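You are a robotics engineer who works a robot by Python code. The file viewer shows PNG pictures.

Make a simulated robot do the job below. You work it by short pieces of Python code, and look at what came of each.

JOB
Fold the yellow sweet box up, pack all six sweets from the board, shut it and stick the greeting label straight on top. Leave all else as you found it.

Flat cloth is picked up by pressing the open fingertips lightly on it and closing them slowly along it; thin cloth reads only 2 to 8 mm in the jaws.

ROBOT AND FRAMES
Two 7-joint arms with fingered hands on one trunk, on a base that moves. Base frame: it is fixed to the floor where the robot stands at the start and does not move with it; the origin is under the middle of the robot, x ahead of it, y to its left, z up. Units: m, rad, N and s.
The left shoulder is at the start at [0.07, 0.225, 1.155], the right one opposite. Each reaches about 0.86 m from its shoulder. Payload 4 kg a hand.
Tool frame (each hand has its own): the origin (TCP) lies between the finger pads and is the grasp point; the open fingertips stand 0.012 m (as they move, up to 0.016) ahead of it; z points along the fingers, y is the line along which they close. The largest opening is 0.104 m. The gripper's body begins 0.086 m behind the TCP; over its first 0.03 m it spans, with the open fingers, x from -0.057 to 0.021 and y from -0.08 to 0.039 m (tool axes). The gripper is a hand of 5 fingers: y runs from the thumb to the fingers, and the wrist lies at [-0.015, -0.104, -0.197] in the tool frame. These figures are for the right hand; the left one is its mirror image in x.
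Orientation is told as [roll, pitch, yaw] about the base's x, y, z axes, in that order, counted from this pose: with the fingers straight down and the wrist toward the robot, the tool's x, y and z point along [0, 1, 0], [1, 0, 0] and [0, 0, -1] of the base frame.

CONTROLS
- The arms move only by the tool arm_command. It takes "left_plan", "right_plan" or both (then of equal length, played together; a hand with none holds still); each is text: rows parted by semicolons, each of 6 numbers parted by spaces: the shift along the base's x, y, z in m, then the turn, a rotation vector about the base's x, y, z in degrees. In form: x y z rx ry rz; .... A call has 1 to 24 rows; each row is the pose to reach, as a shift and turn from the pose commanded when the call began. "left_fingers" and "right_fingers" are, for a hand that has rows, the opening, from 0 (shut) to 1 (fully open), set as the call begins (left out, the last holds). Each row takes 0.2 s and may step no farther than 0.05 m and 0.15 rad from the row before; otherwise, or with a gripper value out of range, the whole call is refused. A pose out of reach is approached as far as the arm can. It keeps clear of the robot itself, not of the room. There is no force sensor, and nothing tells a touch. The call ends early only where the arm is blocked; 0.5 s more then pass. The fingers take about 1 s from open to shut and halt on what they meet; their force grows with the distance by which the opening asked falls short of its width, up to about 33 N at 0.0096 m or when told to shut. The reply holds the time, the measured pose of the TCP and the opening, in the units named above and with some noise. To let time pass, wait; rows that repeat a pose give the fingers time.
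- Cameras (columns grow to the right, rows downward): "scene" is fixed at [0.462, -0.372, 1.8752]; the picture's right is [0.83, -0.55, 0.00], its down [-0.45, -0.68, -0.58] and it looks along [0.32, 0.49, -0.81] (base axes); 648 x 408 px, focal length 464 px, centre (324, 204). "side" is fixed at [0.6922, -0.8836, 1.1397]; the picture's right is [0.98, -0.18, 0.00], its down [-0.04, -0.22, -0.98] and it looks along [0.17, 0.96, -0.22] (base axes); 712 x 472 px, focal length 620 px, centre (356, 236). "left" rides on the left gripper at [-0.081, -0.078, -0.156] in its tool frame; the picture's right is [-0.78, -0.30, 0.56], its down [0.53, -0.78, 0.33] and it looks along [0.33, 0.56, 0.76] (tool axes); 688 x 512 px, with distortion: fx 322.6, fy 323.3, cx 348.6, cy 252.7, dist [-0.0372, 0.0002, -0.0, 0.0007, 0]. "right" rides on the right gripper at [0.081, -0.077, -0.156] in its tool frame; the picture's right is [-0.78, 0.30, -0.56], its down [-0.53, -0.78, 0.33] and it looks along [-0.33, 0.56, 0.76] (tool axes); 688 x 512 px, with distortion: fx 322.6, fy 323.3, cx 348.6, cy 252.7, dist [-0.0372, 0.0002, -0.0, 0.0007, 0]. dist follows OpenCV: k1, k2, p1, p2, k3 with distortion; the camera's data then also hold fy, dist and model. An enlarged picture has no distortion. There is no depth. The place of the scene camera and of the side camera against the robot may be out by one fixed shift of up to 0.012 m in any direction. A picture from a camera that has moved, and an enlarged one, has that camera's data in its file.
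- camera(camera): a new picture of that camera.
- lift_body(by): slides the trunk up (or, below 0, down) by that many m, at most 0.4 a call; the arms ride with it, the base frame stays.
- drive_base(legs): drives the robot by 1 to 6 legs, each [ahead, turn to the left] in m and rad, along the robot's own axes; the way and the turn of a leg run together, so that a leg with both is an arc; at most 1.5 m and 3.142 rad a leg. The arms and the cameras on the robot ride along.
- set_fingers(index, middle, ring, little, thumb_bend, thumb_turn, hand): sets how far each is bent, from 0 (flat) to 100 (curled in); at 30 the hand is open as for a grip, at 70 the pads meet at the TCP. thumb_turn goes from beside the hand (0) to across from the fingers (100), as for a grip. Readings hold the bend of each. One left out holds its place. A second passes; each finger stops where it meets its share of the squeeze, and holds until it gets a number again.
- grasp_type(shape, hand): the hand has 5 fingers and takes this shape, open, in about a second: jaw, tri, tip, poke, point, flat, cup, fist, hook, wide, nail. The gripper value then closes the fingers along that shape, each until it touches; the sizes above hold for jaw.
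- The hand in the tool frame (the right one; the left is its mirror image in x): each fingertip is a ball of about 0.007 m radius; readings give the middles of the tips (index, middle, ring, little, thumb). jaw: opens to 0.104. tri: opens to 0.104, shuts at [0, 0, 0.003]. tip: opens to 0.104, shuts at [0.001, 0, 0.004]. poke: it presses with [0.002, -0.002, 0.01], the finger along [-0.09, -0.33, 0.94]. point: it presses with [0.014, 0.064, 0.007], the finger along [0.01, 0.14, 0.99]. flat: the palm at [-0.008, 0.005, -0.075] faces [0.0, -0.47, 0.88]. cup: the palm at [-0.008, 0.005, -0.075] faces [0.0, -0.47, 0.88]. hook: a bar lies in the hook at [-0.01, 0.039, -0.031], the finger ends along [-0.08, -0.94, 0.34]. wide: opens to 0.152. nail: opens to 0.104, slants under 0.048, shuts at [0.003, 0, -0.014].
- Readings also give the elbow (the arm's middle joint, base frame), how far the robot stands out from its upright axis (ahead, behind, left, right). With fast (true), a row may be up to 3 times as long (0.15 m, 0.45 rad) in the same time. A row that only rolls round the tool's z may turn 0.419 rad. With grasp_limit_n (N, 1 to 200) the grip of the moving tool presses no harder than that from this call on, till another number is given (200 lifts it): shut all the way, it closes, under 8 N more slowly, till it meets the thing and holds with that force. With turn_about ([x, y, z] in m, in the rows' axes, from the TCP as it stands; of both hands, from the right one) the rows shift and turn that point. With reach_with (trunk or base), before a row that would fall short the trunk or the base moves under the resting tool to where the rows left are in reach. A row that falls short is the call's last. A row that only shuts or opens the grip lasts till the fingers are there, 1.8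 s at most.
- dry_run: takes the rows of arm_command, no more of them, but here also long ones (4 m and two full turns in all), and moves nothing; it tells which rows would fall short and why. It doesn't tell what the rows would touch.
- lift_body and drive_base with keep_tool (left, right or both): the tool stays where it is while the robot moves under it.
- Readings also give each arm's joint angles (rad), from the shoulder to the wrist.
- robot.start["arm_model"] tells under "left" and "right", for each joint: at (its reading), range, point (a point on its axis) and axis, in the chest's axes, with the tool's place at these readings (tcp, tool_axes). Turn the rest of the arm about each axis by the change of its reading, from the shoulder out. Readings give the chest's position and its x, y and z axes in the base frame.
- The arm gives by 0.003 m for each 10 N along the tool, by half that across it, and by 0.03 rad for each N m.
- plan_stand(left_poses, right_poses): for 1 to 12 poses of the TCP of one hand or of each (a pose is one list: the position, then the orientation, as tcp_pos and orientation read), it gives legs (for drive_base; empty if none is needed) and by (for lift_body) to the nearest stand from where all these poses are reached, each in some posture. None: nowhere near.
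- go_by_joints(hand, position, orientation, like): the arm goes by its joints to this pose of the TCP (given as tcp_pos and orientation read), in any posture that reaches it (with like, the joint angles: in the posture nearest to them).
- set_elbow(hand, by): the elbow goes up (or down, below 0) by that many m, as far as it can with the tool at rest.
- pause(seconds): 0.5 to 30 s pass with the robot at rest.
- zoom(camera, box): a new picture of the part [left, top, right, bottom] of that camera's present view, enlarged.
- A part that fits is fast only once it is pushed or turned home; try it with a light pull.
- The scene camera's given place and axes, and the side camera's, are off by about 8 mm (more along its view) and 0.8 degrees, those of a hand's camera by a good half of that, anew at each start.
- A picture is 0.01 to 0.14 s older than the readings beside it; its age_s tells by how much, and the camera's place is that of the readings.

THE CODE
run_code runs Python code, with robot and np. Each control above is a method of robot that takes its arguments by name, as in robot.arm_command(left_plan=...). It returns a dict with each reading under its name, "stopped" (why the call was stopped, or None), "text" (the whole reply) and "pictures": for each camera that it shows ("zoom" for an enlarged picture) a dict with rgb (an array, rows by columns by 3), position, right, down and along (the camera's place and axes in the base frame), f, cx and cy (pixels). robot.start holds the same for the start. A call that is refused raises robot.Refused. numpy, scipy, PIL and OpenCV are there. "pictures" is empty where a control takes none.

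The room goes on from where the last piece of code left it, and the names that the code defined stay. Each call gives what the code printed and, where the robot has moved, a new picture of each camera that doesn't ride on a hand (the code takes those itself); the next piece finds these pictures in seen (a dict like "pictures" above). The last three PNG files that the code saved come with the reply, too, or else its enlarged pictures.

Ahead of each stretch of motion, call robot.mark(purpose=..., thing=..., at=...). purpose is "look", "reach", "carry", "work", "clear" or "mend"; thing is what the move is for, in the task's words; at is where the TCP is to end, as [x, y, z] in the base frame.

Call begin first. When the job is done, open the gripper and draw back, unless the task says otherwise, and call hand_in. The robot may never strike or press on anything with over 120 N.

Request:
begin()

```text
The code runs in /workdir/runs/start0.
clock: 0.0
left_tcp_pos: [0.3346, 0.5109, 1.0498]
left_orientation: [0.001, 0.0, 0.001]
left_gripper_width: 0.1034
left_shape: jaw
left_bend: [30.0, 30.0, 30.0, 30.0, 30.0, 97.0]
left_fingertips: [[-0.0062, 0.0573, 0.003], [0.0116, 0.0589, 0.0036], [0.028, 0.0596, 0.0004], [0.0424, 0.0571, -0.0199], [-0.0002, -0.0592, 0.0025]]
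left_joint angles: [-0.183, 1.007, 1.077, 2.103, 1.321, -1.892, 0.023]
left_elbow: [0.0512, 0.513, 0.9947]
right_tcp_pos: [0.5075, 0.0351, 1.1162]
right_orientation: [0.0, 0.0, 0.0]
right_gripper_width: 0.1039
right_shape: jaw
right_bend: [30.0, 30.0, 30.0, 30.0, 30.0, 97.0]
right_fingertips: [[0.0056, 0.0578, 0.003], [-0.0107, 0.0582, 0.0043], [-0.0281, 0.059, 0.0001], [-0.0426, 0.0567, -0.0187], [0.0003, -0.0593, 0.0015]]
right_joint angles: [1.838, 0.237, -1.37, 1.745, -1.918, 1.733, -1.698]
right_elbow: [0.3808, -0.2832, 1.2478]
trunk travel left (down, up): [-0.65, 0.29]
robot x, y, heading: [-0.0012, -0.0003, 0.003]
stands out: [0.584, 0.27, 0.586, 0.342]
chest position: [0.0003, 0.0004, 1.1551]
chest axes: [[1.0, 0.0, -0.0001], [0.0, 1.0, -0.0002], [0.0001, 0.0002, 1.0]]
at 0 s; pictures: scene, side
```

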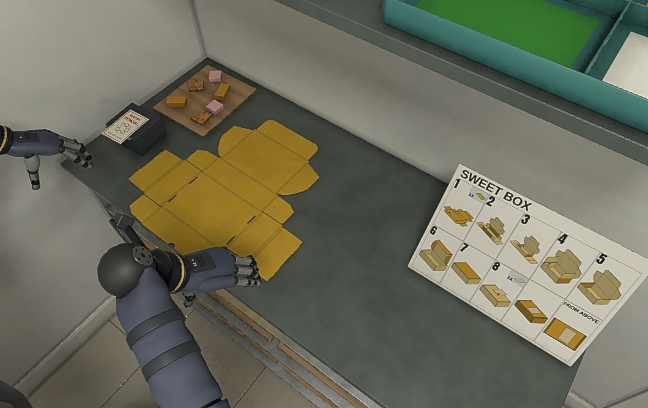

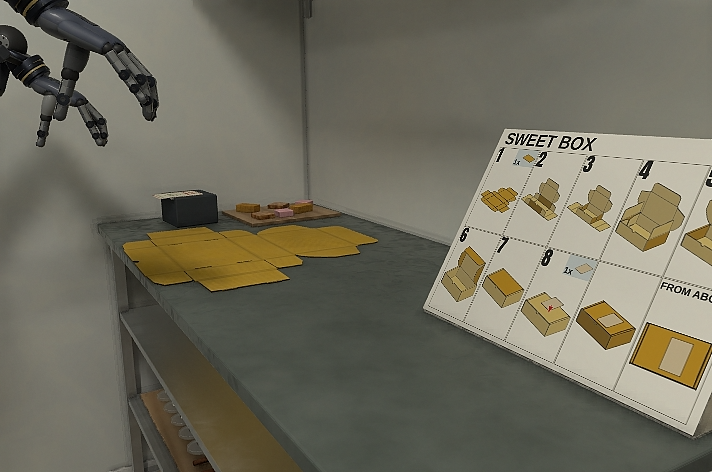

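```python
import json
from PIL import Image
def sv(p,name):
    Image.fromarray(p['rgb']).save(name)
print({k:(v if k not in('pictures',) else None) for k,v in robot.start.items() if k!='text'})
for k,p in robot.start['pictures'].items():
    print(k,{a:b for a,b in p.items() if a!='rgb'})
r=robot.zoom(camera='scene',box=[400,150,648,380]); sv(r['pictures']['zoom'],'a.png')
r=robot.zoom(camera='scene',box=[110,100,340,300]); sv(r['pictures']['zoom'],'b.png')
r=robot.zoom(camera='side',box=[420,120,712,440]); sv(r['pictures']['zoom'],'c.png')
print({a:b for a,b in r['pictures']['zoom'].items() if a!='rgb'}, r['pictures']['zoom']['rgb'].shape)
```

```text
{'stopped': None, 'clock': 0.0, 'left_tcp_pos': [0.3346, 0.5109, 1.0498], 'left_orientation': [0.001, 0.0, 0.001], 'left_gripper_width': 0.1034, 'left_shape': 'jaw', 'left_bend': [30.0, 30.0, 30.0, 30.0, 30.0, 97.0], 'left_fingertips': [[-0.0062, 0.0573, 0.003], [0.0116, 0.0589, 0.0036], [0.028, 0.0596, 0.0004], [0.0424, 0.0571, -0.0199], [-0.0002, -0.0592, 0.0025]], 'left_joint angles': [-0.183, 1.007, 1.077, 2.103, 1.321, -1.892, 0.023], 'left_elbow': [0.0512, 0.513, 0.9947], 'right_tcp_pos': [0.5075, 0.0351, 1.1162], 'right_orientation': [0.0, 0.0, 0.0], 'right_gripper_width': 0.1039, 'right_shape': 'jaw', 'right_bend': [30.0, 30.0, 30.0, 30.0, 30.0, 97.0], 'right_fingertips': [[0.0056, 0.0578, 0.003], [-0.0107, 0.0582, 0.0043], [-0.0281, 0.059, 0.0001], [-0.0426, 0.0567, -0.0187], [0.0003, -0.0593, 0.0015]], 'right_joint angles': [1.838, 0.237, -1.37, 1.745, -1.918, 1.733, -1.698], 'right_elbow': [0.3808, -0.2832, 1.2478], 'trunk travel left (down, up)': [-0.65, 0.29], 'robot x, y, heading': [-0.0012, -0.0003, 0.003], 'stands out': [0.584, 0.27, 0.586, 0.342], 'chest position': [0.0003, 0.0004, 1.1551], 'chest axes':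 [[1.0, 0.0, -0.0001], [0.0, 1.0, -0.0002], [0.0001, 0.0002, 1.0]], 'pictures': None, 'arm_model': {'left': {'at': [-0.18343, 1.00618, 1.07774, 2.1026, 1.32191, -1.89194, 0.02321], 'range': [[-1.15192, 2.96706], [-0.40143, 2.56563], [-2.56563, 2.56563], [0.03491, 2.51327], [-2.86234, 2.86234], [-2.00713, 2.00713], [-3.00197, 3.00197]], 'point': [[0.0698, 0.1548, 0.0001], [0.0698, 0.2248, 0.0001], [0.0602, 0.3084, -0.0519], [0.0497, 0.513, -0.1605], [0.1104, 0.5301, -0.0814], [0.23, 0.5254, 0.0921], [0.2631, 0.5254, 0.0482]], 'axis': [[0.0, -1.0, -0.0002], [0.9833, 0.0, -0.1823], [0.0975, -0.8449, 0.5259], [0.7932, -0.2532, -0.5538], [-0.5675, 0.0224, -0.8231], [-0.0186, -0.9997, -0.0143], [-0.6019, -0.0002, 0.7986]], 'slides': [False, False, False, False, False, False, False], 'tcp': [0.3345, 0.5105, -0.1051], 'tool_axes': [[0.0001, 1.0, 0.0003], [1.0, -0.0001, 0.0001], [0.0001, 0.0003, -1.0]]}, 'right': {'at': [1.83731, 0.23736, -1.37026, 1.74585, -1.91864, 1.73259, -1.6989], 'range': [[-1.15192, 2.96706], [-0.40143, 2.56563], [-2.56563, 2.56563], [0.03491, 2.51327], [-2.86234, 2.86234], [-2.00713, 2.00713], [-3.00197, 3.00197]], 'point': [[0.0698, -0.1552, 0.0], [0.0698, -0.2252, 0.0], [0.1627, -0.2485, 0.0254], [0.3826, -0.2838, 0.0896], [0.4021, -0.188, 0.1158], [0.403, 0.0183, 0.1589], [0.436, 0.0183, 0.115]], 'axis': [[0.0, -1.0, -0.0002], [0.2634, 0.0002, -0.9647], [0.9376, -0.2352, 0.256], [-0.3034, -0.1938, 0.933], [0.004, 0.9788, 0.2046], [-0.7924, 0.1279, -0.5964], [0.6014, -0.0001, -0.799]], 'slides': [False, False, False, False, False, False, False], 'tcp': [0.5073, 0.0333, -0.0384], 'tool_axes': [[0.0002, 1.0, 0.0], [1.0, -0.0002, -0.0006], [-0.0006, 0.0, -1.0]]}}}
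scene {'position': array([ 0.462 , -0.372 ,  1.8752]), 'right': array([ 0.8323, -0.5544,  0.    ]), 'down': array([-0.4503, -0.6761, -0.5832]), 'along': array([ 0.3233,  0.4854, -0.8123]), 'f': 463.7, 'cx': 324.0, 'cy': 204.0, 'age_s': 0.03}
right {'position': array([0.4305, 0.1155, 1.2714]), 'right': array([ 0.296 , -0.7768,  0.5558]), 'down': array([-0.7777, -0.5338, -0.332 ]), 'along': array([ 0.5546, -0.334 , -0.7622]), 'f': 322.6, 'cx': 348.6, 'cy': 252.7, 'fy': 323.3, 'dist': array([-0.0372,  0.0002, -0.    ,  0.0007,  0.    ]), 'model': 'radial', 'age_s': 0.025}
left {'position': array([0.2578, 0.4306, 1.2043]), 'right': array([-0.2956, -0.7757, -0.5575]), 'down': array([-0.7763,  0.5351, -0.333 ]), 'along': array([ 0.5567,  0.3343, -0.7605]), 'f': 322.6, 'cx': 348.6, 'cy': 252.7, 'fy': 323.3, 'dist': array([-0.0372,  0.0002, -0.    ,  0.0007,  0.    ]), 'model': 'radial', 'age_s': 0.021}
side {'position': array([ 0.6922, -0.8836,  1.1397]), 'right': array([ 0.9844, -0.1758,  0.    ]), 'down': array([-0.039 , -0.2181, -0.9751]), 'along': array([ 0.1715,  0.96  , -0.2216]), 'f': 620.0, 'cx': 356.0, 'cy': 236.0, 'age_s': 0.041}
{'position': array([ 0.6922, -0.8836,  1.1397]), 'right': array([ 0.9844, -0.1758,  0.    ]), 'down': array([-0.039 , -0.2181, -0.9751]), 'along': array([ 0.1715,  0.96  , -0.2216]), 'f': 914.6, 'cx': 186.9, 'cy': 171.1, 'age_s': 0.041} (472, 712, 3)
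at 0 s; pictures: a.png, b.png, c.png
```

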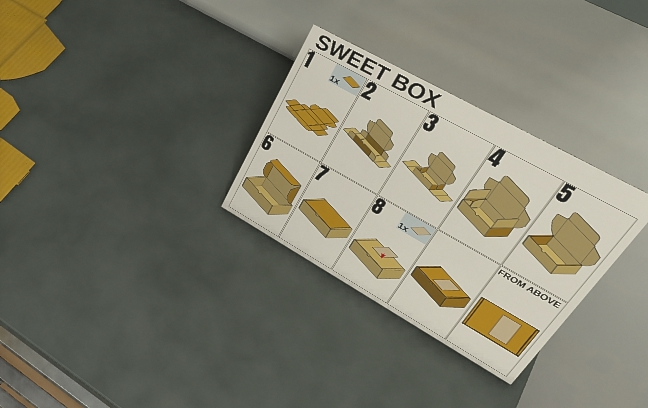

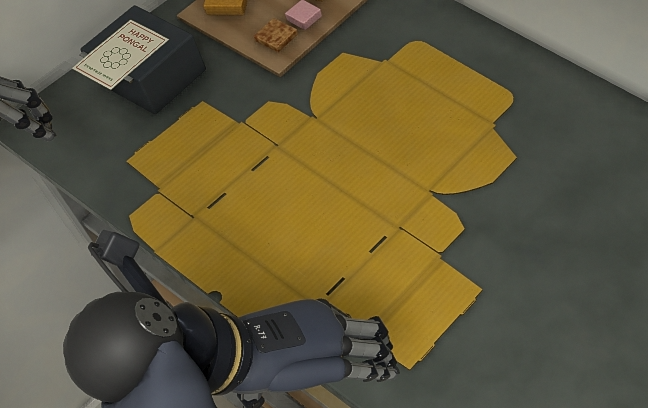

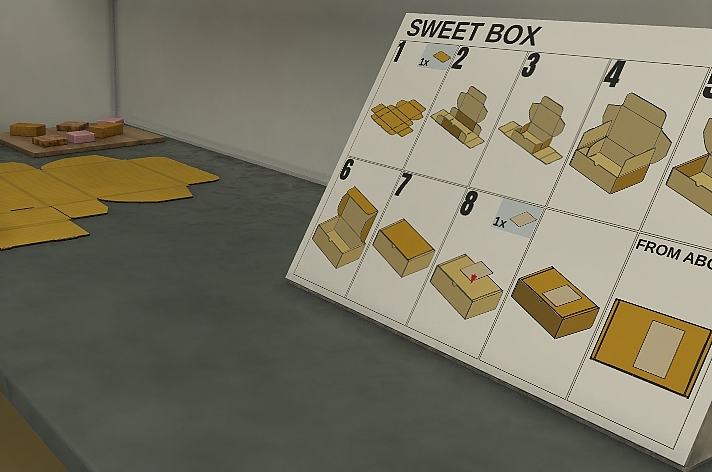

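```python
def z(cam,box,name=None,scale=1):
    r=robot.zoom(camera=cam,box=box); p=r['pictures']['zoom']
    if name:
        im=Image.fromarray(p['rgb'])
        if scale!=1: im=im.resize((int(im.width*scale),int(im.height*scale)),Image.LANCZOS)
        im.save(name)
    return p
z('side',[470,150,620,250],'a.png',1.6)
z('side',[600,160,712,280],'b.png',1.6)
z('side',[430,230,580,345],'c.png',1.6)
```

```text
at 0 s; pictures: a.png, b.png, c.png
```

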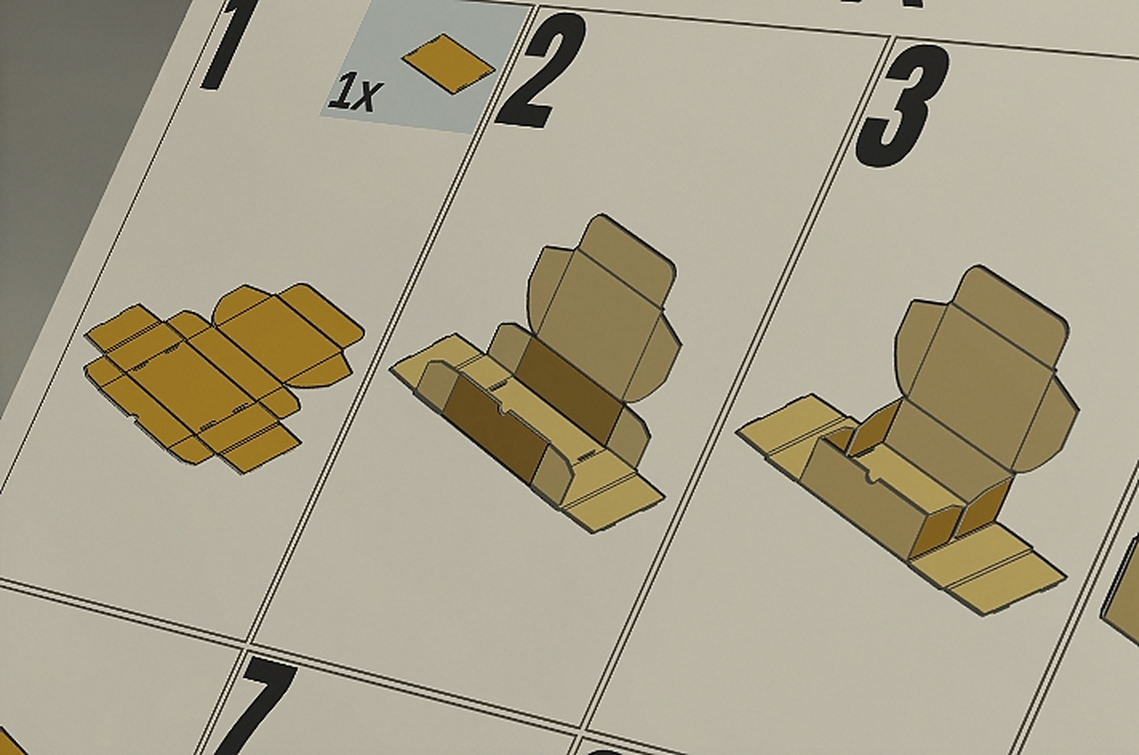

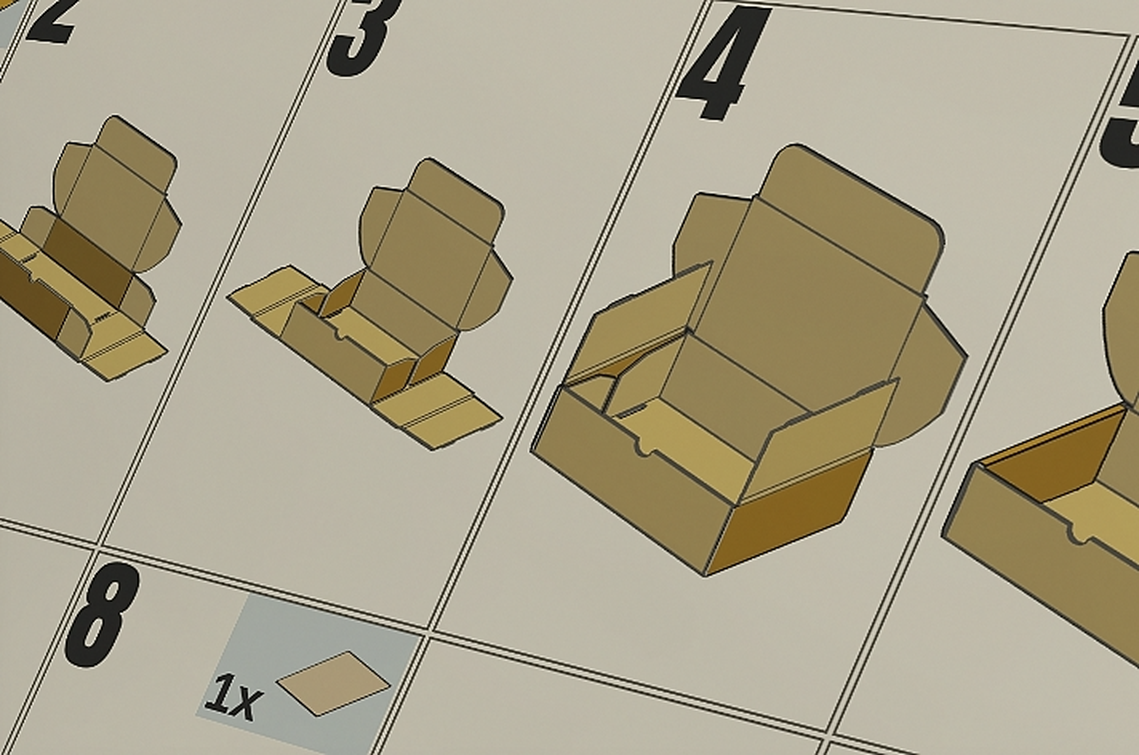

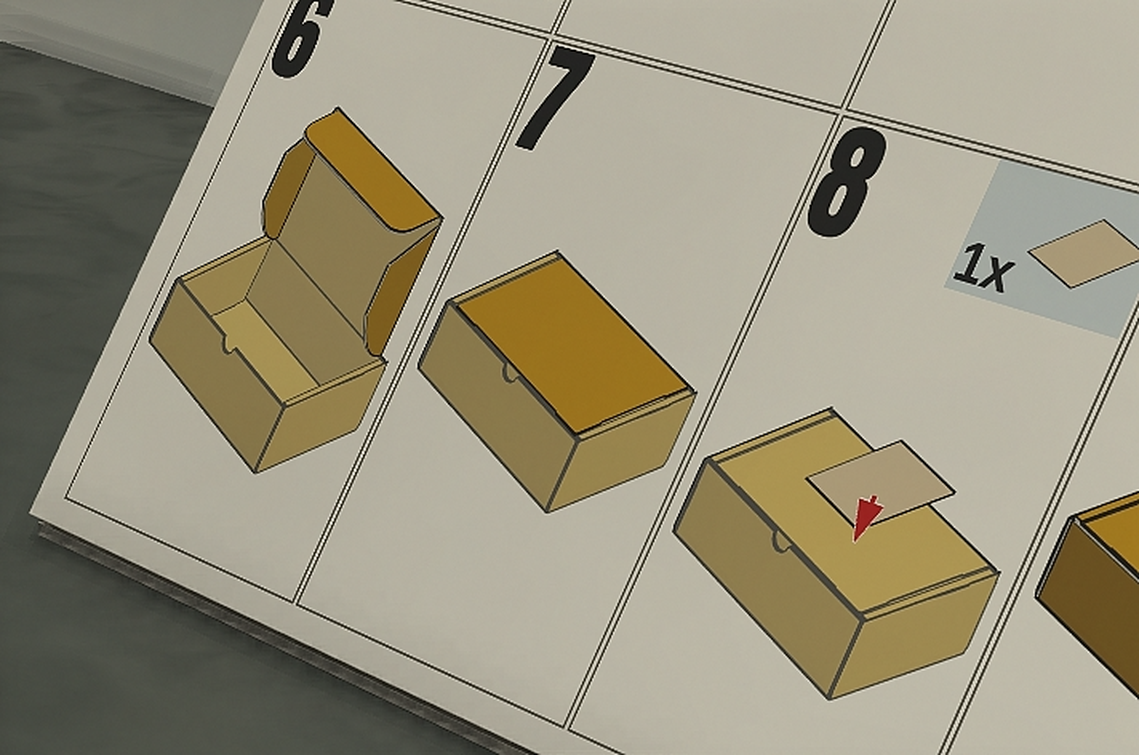

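```python
z('scene',[500,240,640,370],'a.png',1.6)
pl=robot.camera(camera='left')['pictures']['left']; pr=robot.camera(camera='right')['pictures']['right']
Image.fromarray(pl['rgb']).resize((1376,1024),Image.LANCZOS).save('b.png');Image.fromarray(pr['rgb']).resize((1376,1024),Image.LANCZOS).save('c.png')
```

```text
at 0 s; pictures: a.png, b.png, c.png
```

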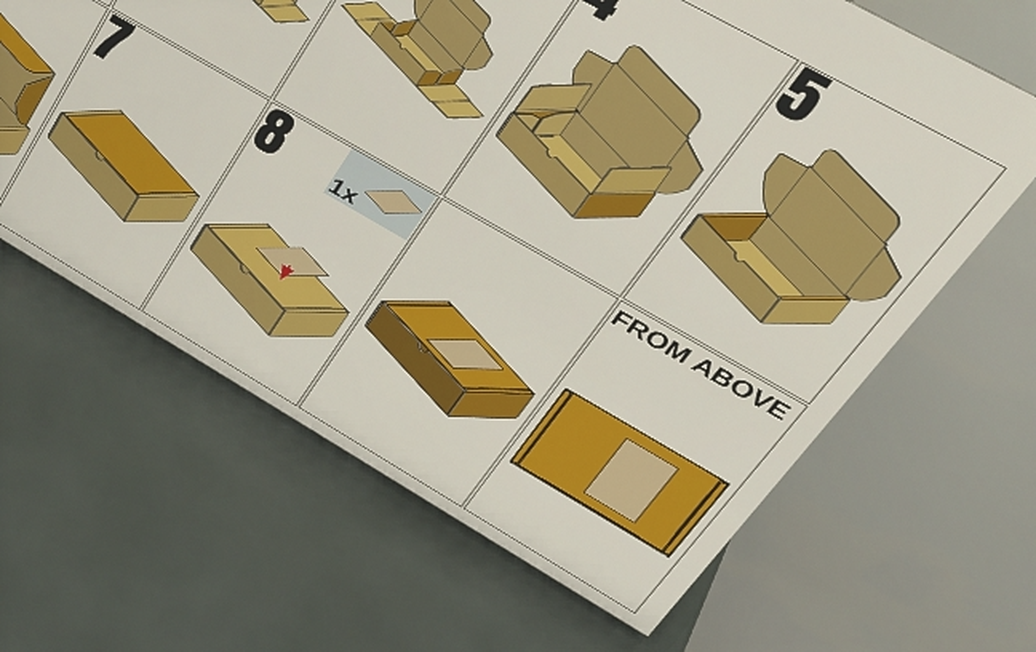

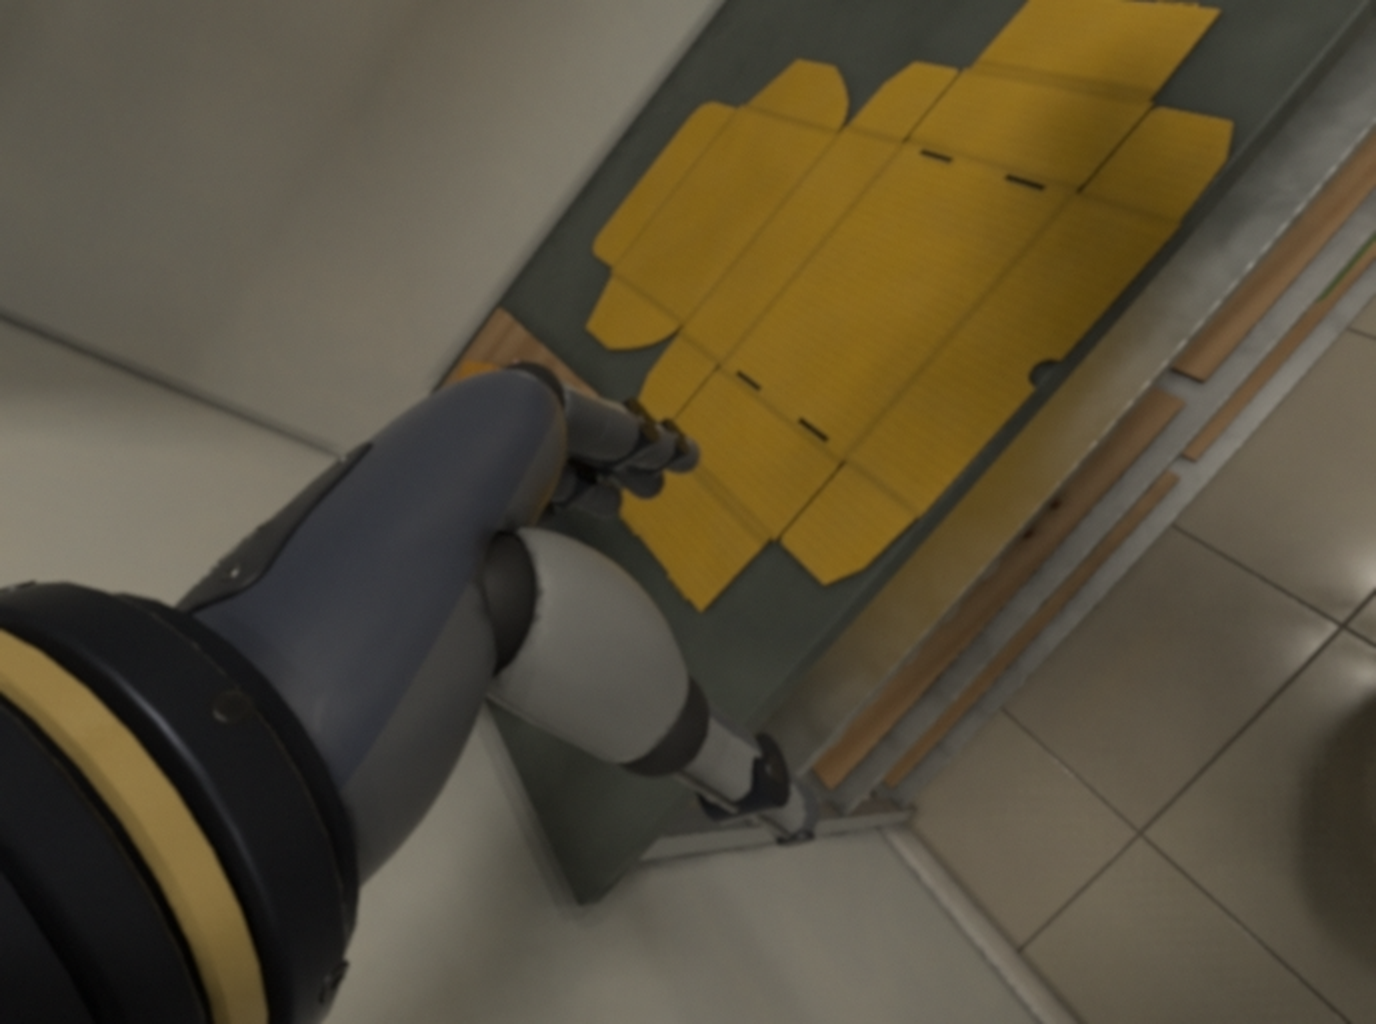

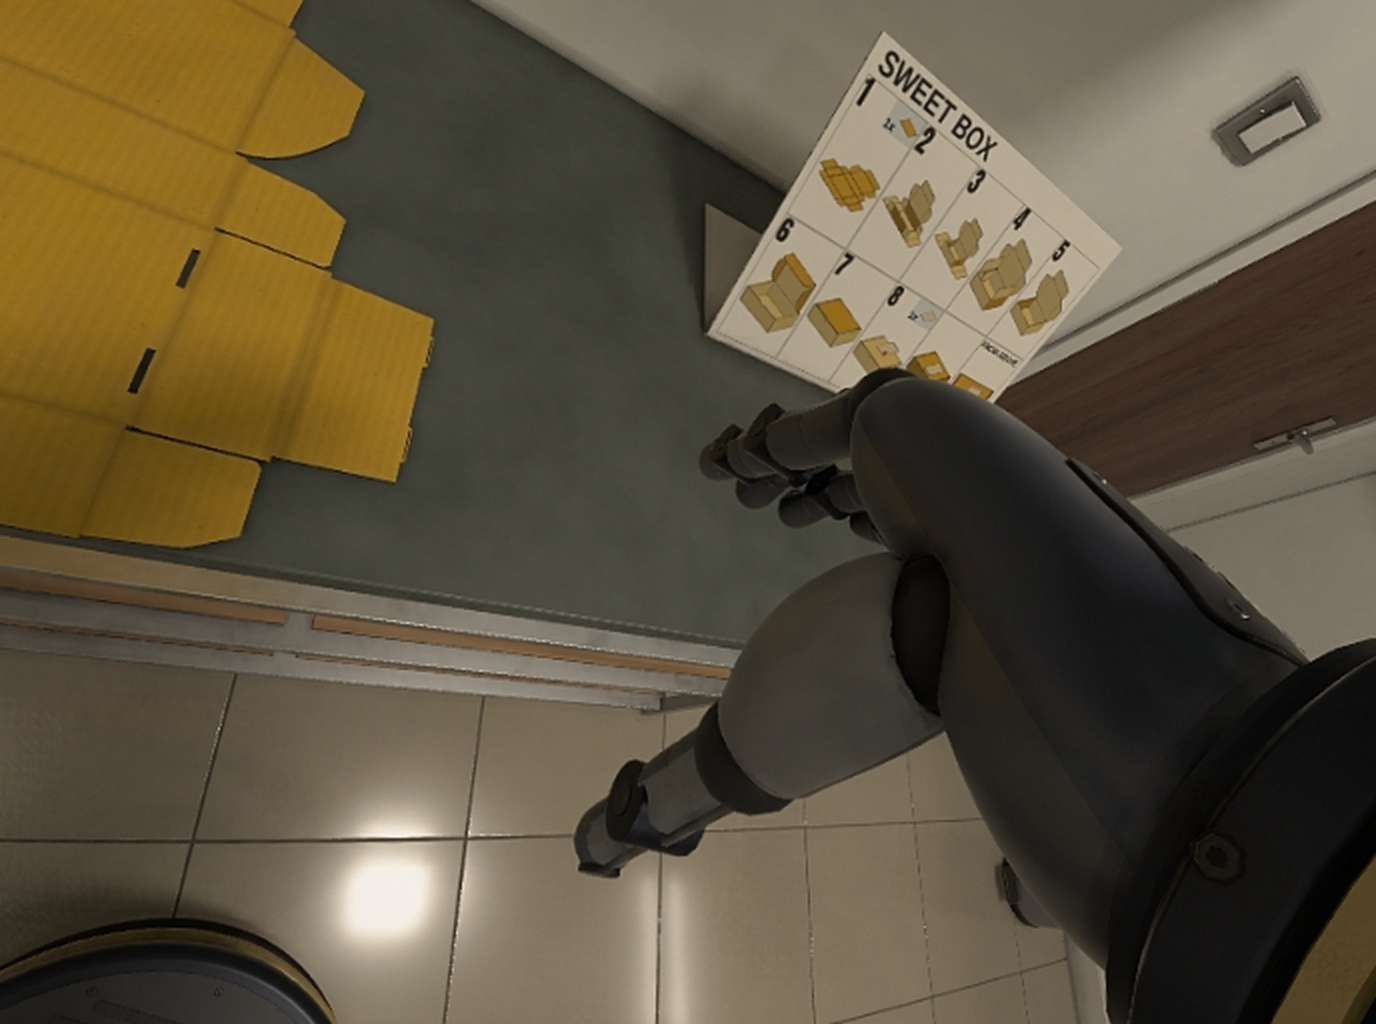

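```python
Z={}
Z['scene']=z('scene',[115,110,335,290],'a.png',2)
Z['side']=z('side',[100,170,390,310],'b.png',2)
Z['left']=z('left',[280,0,630,320],'c.png',2)
for k,p in Z.items(): print(k,p['rgb'].shape,{a:b for a,b in p.items() if a!='rgb'})
```

```text
scene (408, 648, 3) {'position': array([ 0.462 , -0.372 ,  1.8752]), 'right': array([ 0.8323, -0.5544,  0.    ]), 'down': array([-0.4503, -0.6761, -0.5832]), 'along': array([ 0.3233,  0.4854, -0.8123]), 'f': 1051.1, 'cx': 548.4, 'cy': 213.1, 'age_s': 0.03}
side (472, 712, 3) {'position': array([ 0.6922, -0.8836,  1.1397]), 'right': array([ 0.9844, -0.1758,  0.    ]), 'down': array([-0.039 , -0.2181, -0.9751]), 'along': array([ 0.1715,  0.96  , -0.2216]), 'f': 1522.3, 'cx': 628.5, 'cy': 226.2, 'age_s': 0.041}
left (510, 688, 3) {'position': array([0.2578, 0.4306, 1.2043]), 'right': array([-0.2956, -0.7757, -0.5575]), 'down': array([-0.7763,  0.5351, -0.333 ]), 'along': array([ 0.5567,  0.3343, -0.7605]), 'f': 489.2, 'cx': 171.8, 'cy': 404.6, 'age_s': 0.021}
at 0 s; pictures: a.png, b.png, c.png
```

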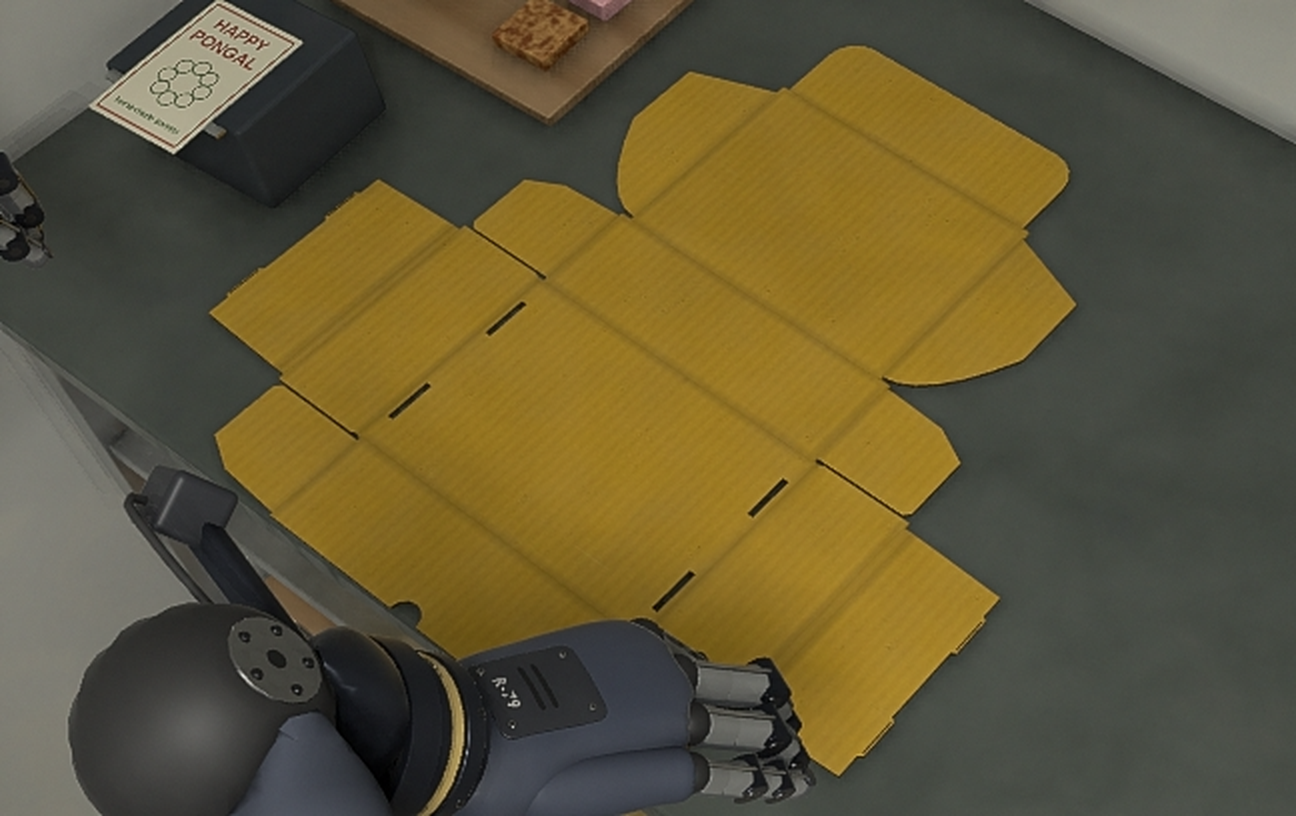

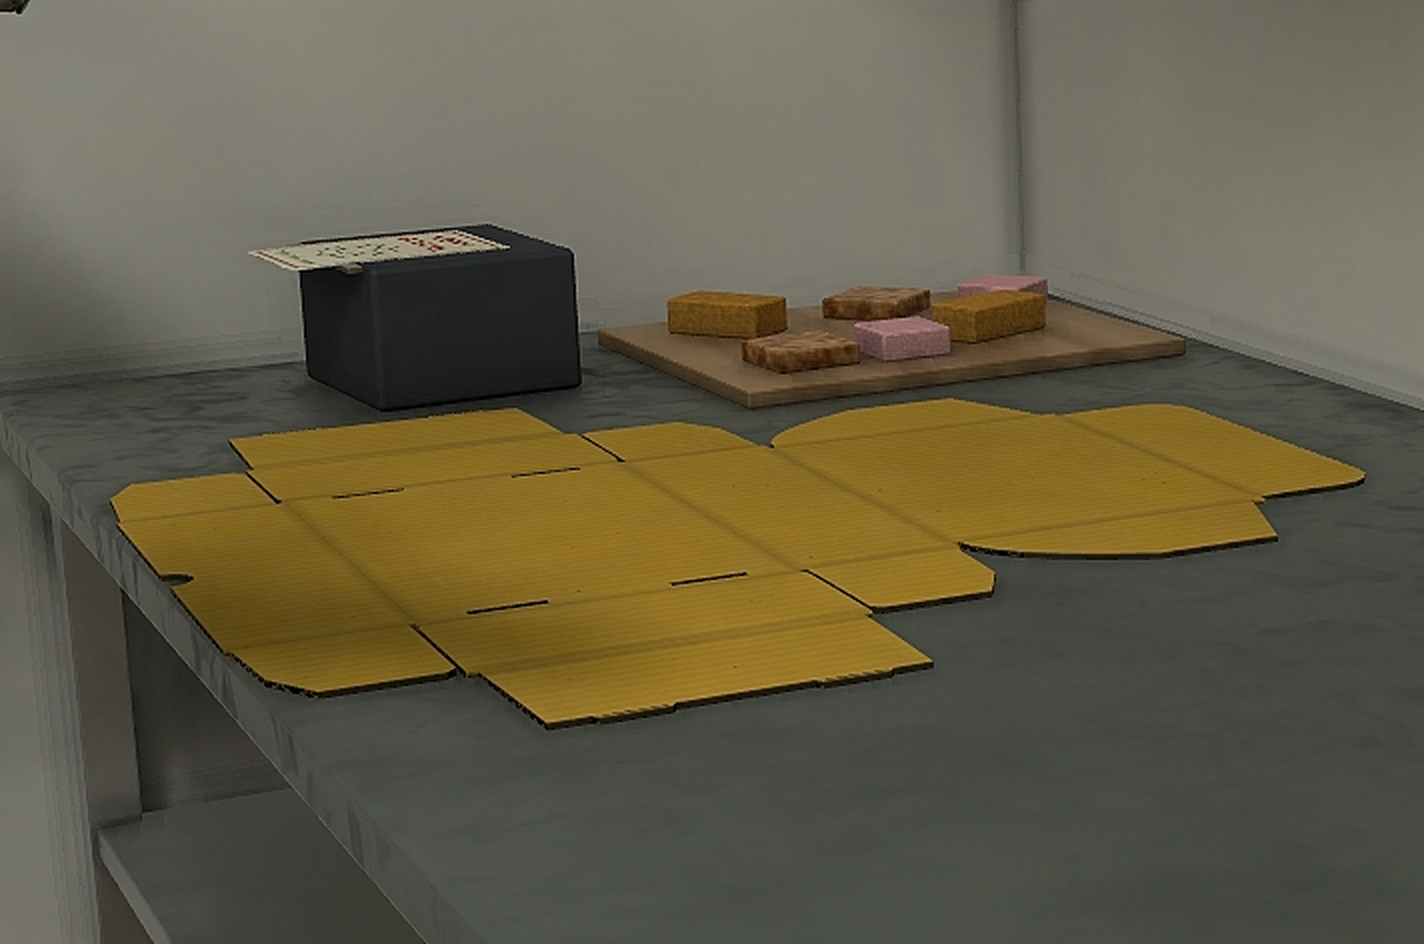

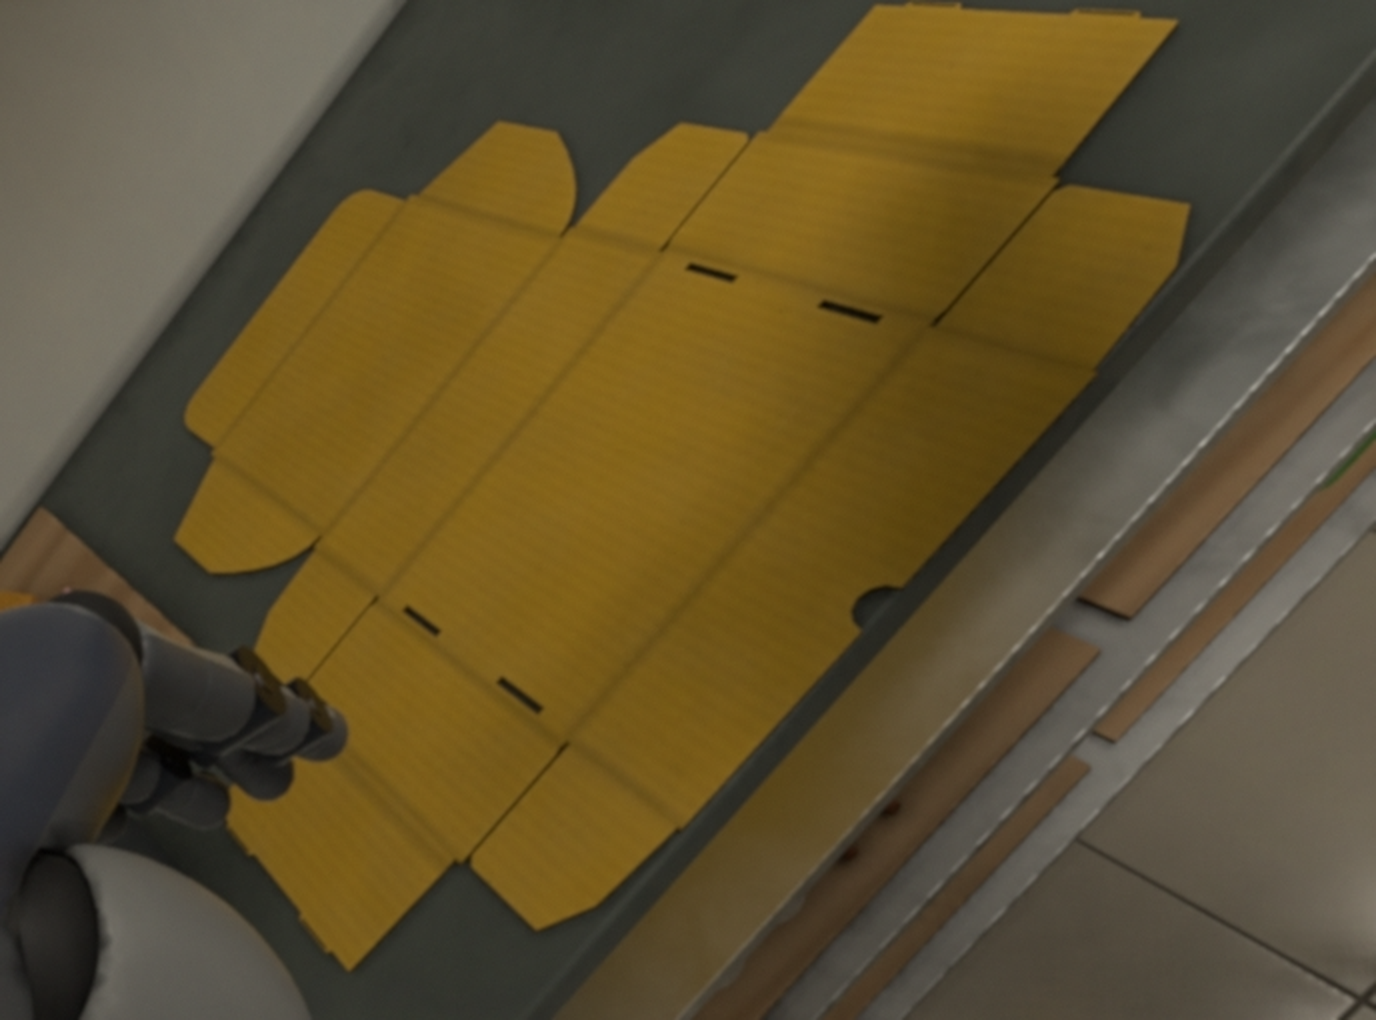

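```python
Z['right']=z('right',[0,0,260,290],'a.png',2)
p=Z['right'];print(p['rgb'].shape,{a:b for a,b in p.items() if a!='rgb'})
Z['scene2']=z('scene',[90,50,270,170],'b.png',2)
p=Z['scene2'];print(p['rgb'].shape,{a:b for a,b in p.items() if a!='rgb'})
```

```text
(510, 688, 3) {'position': array([0.4305, 0.1155, 1.2714]), 'right': array([ 0.296 , -0.7768,  0.5558]), 'down': array([-0.7777, -0.5338, -0.332 ]), 'along': array([ 0.5546, -0.334 , -0.7622]), 'f': 525.5, 'cx': 625.9, 'cy': 445.7, 'age_s': 0.025}
(408, 648, 3) {'position': array([ 0.462 , -0.372 ,  1.8752]), 'right': array([ 0.8323, -0.5544,  0.    ]), 'down': array([-0.4503, -0.6761, -0.5832]), 'along': array([ 0.3233,  0.4854, -0.8123]), 'f': 1576.6, 'cx': 813.6, 'cy': 523.6, 'age_s': 0.03}
at 0 s; pictures: a.png, b.png
```

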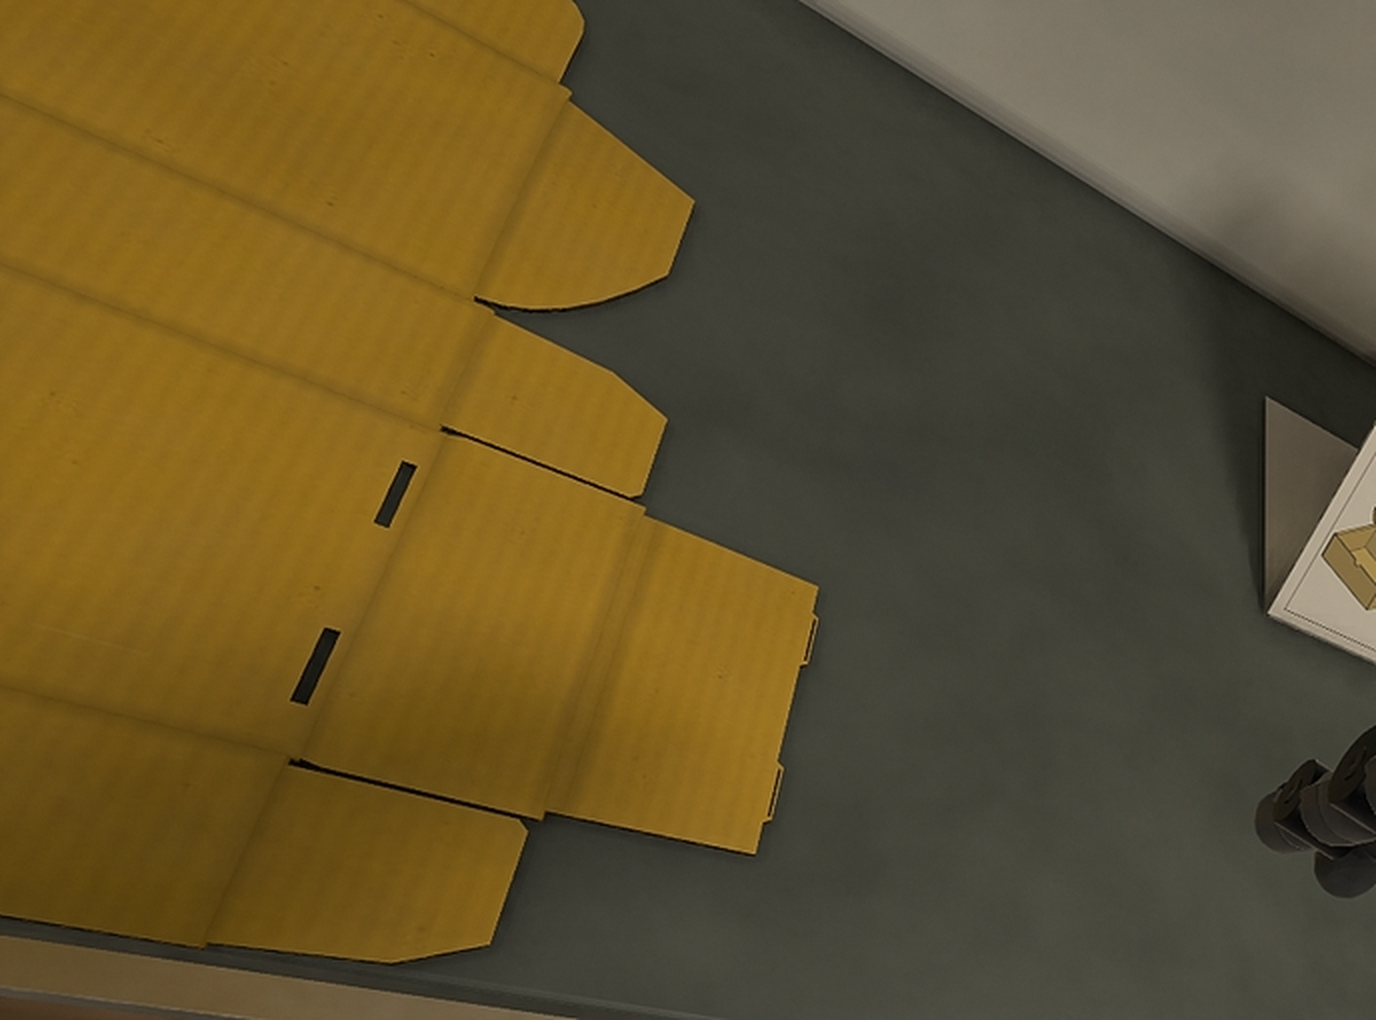

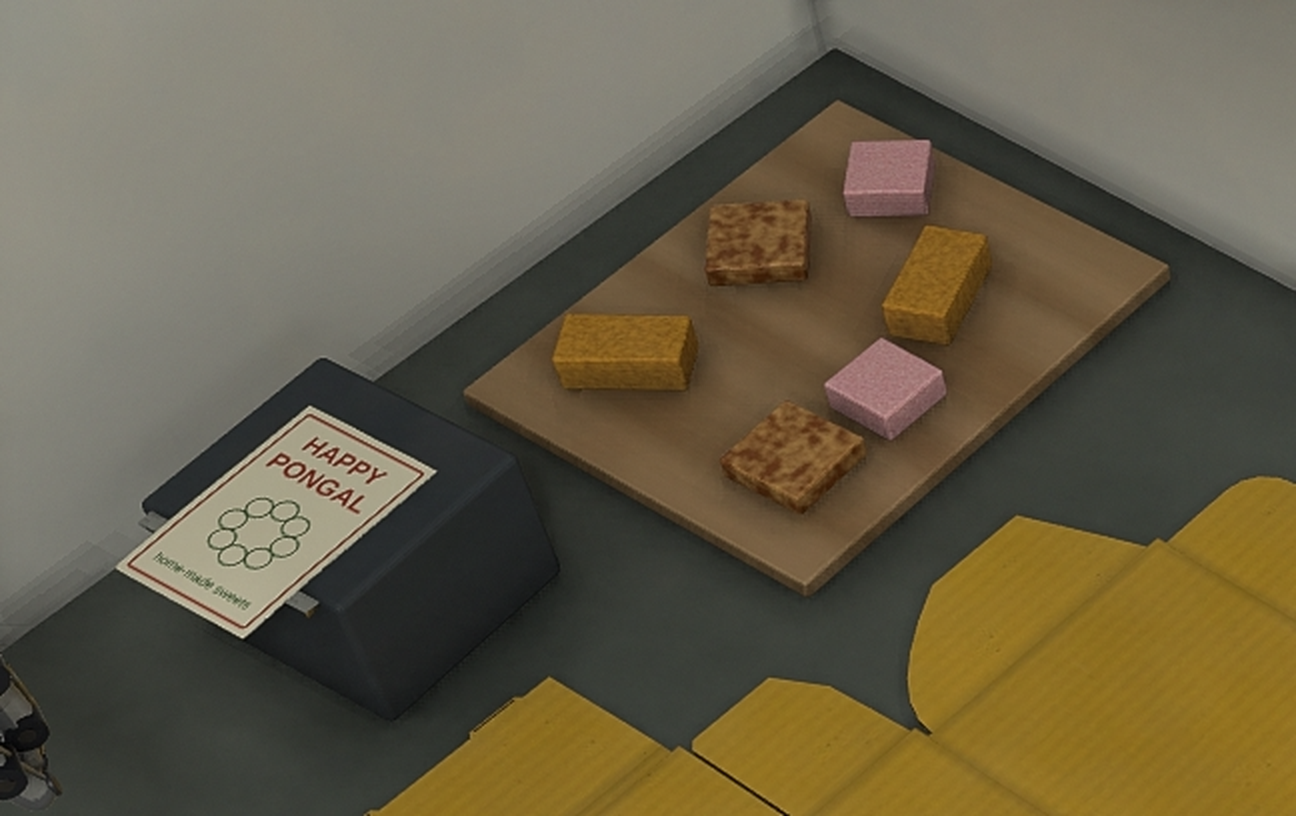

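```python
from scipy.spatial.transform import Rotation as Rot
from scipy.optimize import least_squares
import cv2
np.set_printoptions(precision=4,suppress=True,linewidth=160)
obs={
'P1':dict(scene=(999,598),side=(932,662),left=(874,6),right=(818,587)),
'P2':dict(scene=(839,775),side=(547,723),left=(1178,20),right=(756,852)),
'P3':dict(scene=(379,180),side=(516,408)),
'P4':dict(scene=(209,313),side=(230,439),left=(350,970)),
'P5':dict(scene=(818,461),side=(805,570),left=(664,249),right=(442,429)),
'P6':dict(side=(414,625),left=(934,324),right=(290,761)),
'P7':dict(scene=(545,277),side=(623,461),left=(377,598)),
'P8':dict(scene=(357,437),side=(279,502),left=(567,744)),
'P9':dict(scene=(1076,304),side=(1277,537),left=(499,122),right=(694,202)),
'P10':dict(scene=(689,72),side=(950,399),left=(174,540)),
'P11':dict(scene=(960,462),side=(995,573),left=(682,123),right=(667,419)),
'P12':dict(side=(316,692),left=(1189,205),right=(490,944)),
'P13':dict(scene=(215,437),side=(127,485),left=(537,930)),
'S1':dict(scene=(768,497),side=(709,578),left=(711,272),right=(396,494)),
'S2':dict(scene=(674,591),side=(508,606),left=(850,311),right=(315,666)),
'S3':dict(scene=(506,318),side=(546,472),left=(421,620)),
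'S4':dict(scene=(409,401),side=(368,493),left=(520,695))}
cams=['scene','side','left','right']
def camR(p): 
    R=np.array([p['right'],p['down'],p['along']]).T
    U,_,Vt=np.linalg.svd(R); return U@Vt
def proj0(p,X,dp=np.zeros(3),dr=np.zeros(3)):
    R=Rot.from_rotvec(dr).as_matrix()@camR(p)
    q=(np.atleast_2d(X)-(p['position']+dp))@R
    return np.c_[p['f']*q[:,0]/q[:,2]+p['cx'],p['f']*q[:,1]/q[:,2]+p['cy']]
names=list(obs)
def res(v):
    C=v[:24].reshape(4,6); z0=v[24]; P=v[25:].reshape(-1,2); r=[]
    for i,n in enumerate(names):
        for c,uv in obs[n].items():
            j=cams.index(c)
            r+=list((proj0(Z[c],[*P[i],z0],C[j,:3],C[j,3:])[0]-(np.array(uv)+.5)/2+0.0)/0.7)
    for j in range(4):
        sp=0.008 if j<2 else 0.0027; sr=np.radians(0.5 if j<2 else 0.27)
        r+=list(C[j,:3]/sp)+list(C[j,3:]/sr)
    return np.array(r)
v0=np.r_[np.zeros(24),0.85,np.tile([0.55,0.3],len(names))]
s=least_squares(res,v0)
C=s.x[:24].reshape(4,6); z0=s.x[24]; P=dict(zip(names,s.x[25:].reshape(-1,2)))
cov=np.linalg.inv(s.jac.T@s.jac)
print('z0',z0,np.sqrt(cov[24,24]),'xy sd',np.sqrt(np.diag(cov)[25:27]),'rms',np.sqrt(np.mean(s.fun**2)))
for j in range(4): print(cams[j],C[j,:3],np.degrees(C[j,3:]))
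for n in names: print(n,P[n])
```

```text
z0 0.822384164483598 0.003102353979239997 xy sd [0.0029 0.0024] rms 1.162309055256591
scene [ 0.004   0.0059 -0.0029] [-0.5548  0.3222  0.0407]
side [ 0.0014  0.0059 -0.0098] [ 0.4146  0.6938 -0.0542]
left [-0.0027  0.0025  0.0051] [-0.1632  0.1069  0.2969]
right [ 0.0021 -0.0038 -0.0036] [-0.3375 -0.0778 -0.4684]
P1 [0.7607 0.1767]
P2 [0.6282 0.1302]
P3 [0.5875 0.676 ]
P4 [0.4546 0.6299]
P5 [0.7198 0.3186]
P6 [0.5721 0.2679]
P7 [0.6436 0.5389]
P8 [0.4955 0.4876]
P9 [0.9155 0.3317]
P10 [0.805  0.6507]
P11 [0.7917 0.2698]
P12 [0.547  0.1843]
P13 [0.4236 0.537 ]
S1 [0.6826 0.311 ]
S2 [0.6061 0.2846]
S3 [0.6095 0.5221]
S4 [0.5328 0.4955]
at 0 s; pictures: none, as the robot has not moved
```

```python
CORR={'scene':(C[0,:3].copy(),C[0,3:].copy()),'side':(C[1,:3].copy(),C[1,3:].copy())}
# hand camera corrections in camera axes
HC={}
for j,c in ((2,'left'),(3,'right')):
    R=camR(Z[c]); HC[c]=(R.T@C[j,:3],R.T@C[j,3:])
def fix(p,c):
    q=dict(p); R=camR(p)
    if c in CORR: dp,dr=CORR[c]
    else: dp,dr=R@HC[c][0],R@HC[c][1]
    q['R']=Rot.from_rotvec(dr).as_matrix()@R; q['o']=p['position']+dp; q['name']=c
    return q
def proj(q,X):
    a=(np.atleast_2d(X)-q['o'])@q['R']; x=a[:,0]/a[:,2]; y=a[:,1]/a[:,2]
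    if 'dist' in q and q['dist'] is not None:
        k=q['dist']; r2=x*x+y*y; d=1+k[0]*r2+k[1]*r2*r2
        x,y=x*d+2*k[2]*x*y+k[3]*(r2+2*x*x), y*d+k[2]*(r2+2*y*y)+2*k[3]*x*y
    return np.c_[q['f']*x+q['cx'],q.get('fy',q['f'])*y+q['cy']]
def ray(q,uv,s=1):
    uv=(np.array(uv,float)+.5)/s
    x=(uv[0]-q['cx'])/q['f']; y=(uv[1]-q['cy'])/q.get('fy',q['f'])
    if 'dist' in q and q['dist'] is not None:
        x,y=cv2.undistortPoints(np.array([[[x,y]]]),np.eye(3),np.array(q['dist']))[0,0]
    d=q['R']@np.array([x,y,1]); return d/np.linalg.norm(d)
def onz(q,uv,zz,s=1):
    d=ray(q,uv,s); return q['o']+d*(zz-q['o'][2])/d[2]
def tri(*L):
    A=np.zeros((3,3));b=np.zeros(3)
    for q,uv,s in L:
        d=ray(q,uv,s);M=np.eye(3)-np.outer(d,d);A+=M;b+=M@q['o']
    X=np.linalg.solve(A,b)
    e=[np.linalg.norm(np.cross(X-q['o'],ray(q,uv,s))) for q,uv,s in L]
    return X,np.round(e,4)
ctr=(P['P5']+P['P6']+P['P7']+P['P8'])/4
d1=(P['P1']-P['P2'])+(P['P3']-P['P4'])+(P['P5']-P['P6'])+(P['P7']-P['P8'])
d2=(P['P3']-P['P1'])+(P['P4']-P['P2'])
print(ctr,np.degrees(np.arctan2(d1[1],d1[0])),np.degrees(np.arctan2(d2[1],d2[0]))-90)
TH=np.arctan2(d2[1],d2[0])-np.pi/2
RB=Rot.from_euler('z',TH).as_matrix(); OB=np.r_[ctr,z0]
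def W(p): return OB+np.array(p,float)@RB.T
def B(X): return (np.array(X,float)-OB)@RB
for n in names: print(n,B([*P[n],z0]))
from PIL import ImageDraw
def planview(q,ur,vr,zz=0,ppm=1500,grid=0.05):
    # up = +u (away), left = +v
    us=np.arange(ur[1],ur[0],-1/ppm); vs=np.arange(vr[1],vr[0],-1/ppm)
    U,V=np.meshgrid(us,vs,indexing='ij')
    X=W(np.c_[U.ravel(),V.ravel(),np.full(U.size,zz)])
    uv=(proj(q,X)-.5).astype(np.float32).reshape(*U.shape,2)
    im=Image.fromarray(cv2.remap(q['rgb'],uv[...,0],uv[...,1],cv2.INTER_CUBIC))
    d=ImageDraw.Draw(im,'RGBA')
    if grid:
        for u in np.arange(np.ceil(ur[0]/grid)*grid,ur[1],grid):
            y=(ur[1]-u)*ppm; d.line([(0,y),(im.width,y)],fill=(0,255,255,70)); d.text((2,y),'%.2f'%u,fill=(255,255,255,255))
        for v in np.arange(np.ceil(vr[0]/grid)*grid,vr[1],grid):
            x=(vr[1]-v)*ppm; d.line([(x,0),(x,im.height)],fill=(0,255,255,70)); d.text((x,2),'%.2f'%v,fill=(255,255,255,255))
    return im
qs=fix(robot.start['pictures']['scene'],'scene')
planview(qs,(-.3,.55),(-.9,.65),0,900).save('a.png')
planview(fix(Z['scene'],'scene'),(-.2,.38),(-.3,.3),0,2000).save('b.png')
print(B([0,0,0]))
```

```text
[0.6078 0.4032] 19.115723698076806 19.14743504459892
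P1 [ 0.0702 -0.2642  0.    ]
P2 [-0.0703 -0.2647  0.    ]
P3 [0.0703 0.2643 0.    ]
P4 [-0.0704  0.2643  0.    ]
P5 [ 0.0781 -0.1167  0.    ]
P6 [-0.0781 -0.1161  0.    ]
P7 [0.0784 0.1164 0.    ]
P8 [-0.0784  0.1165  0.    ]
P9 [ 0.2673 -0.1685  0.    ]
P10 [0.2675 0.1691 0.    ]
P11 [ 0.13   -0.1864  0.    ]
P12 [-0.1292 -0.1869  0.    ]
P13 [-0.1301  0.1868  0.    ]
S1 [ 0.0404 -0.1116  0.    ]
S2 [-0.0405 -0.1115  0.    ]
S3 [0.0406 0.1117 0.    ]
S4 [-0.0405  0.1118  0.    ]
[-0.7064 -0.1816 -0.8224]
at 0 s; pictures: a.png, b.png
```

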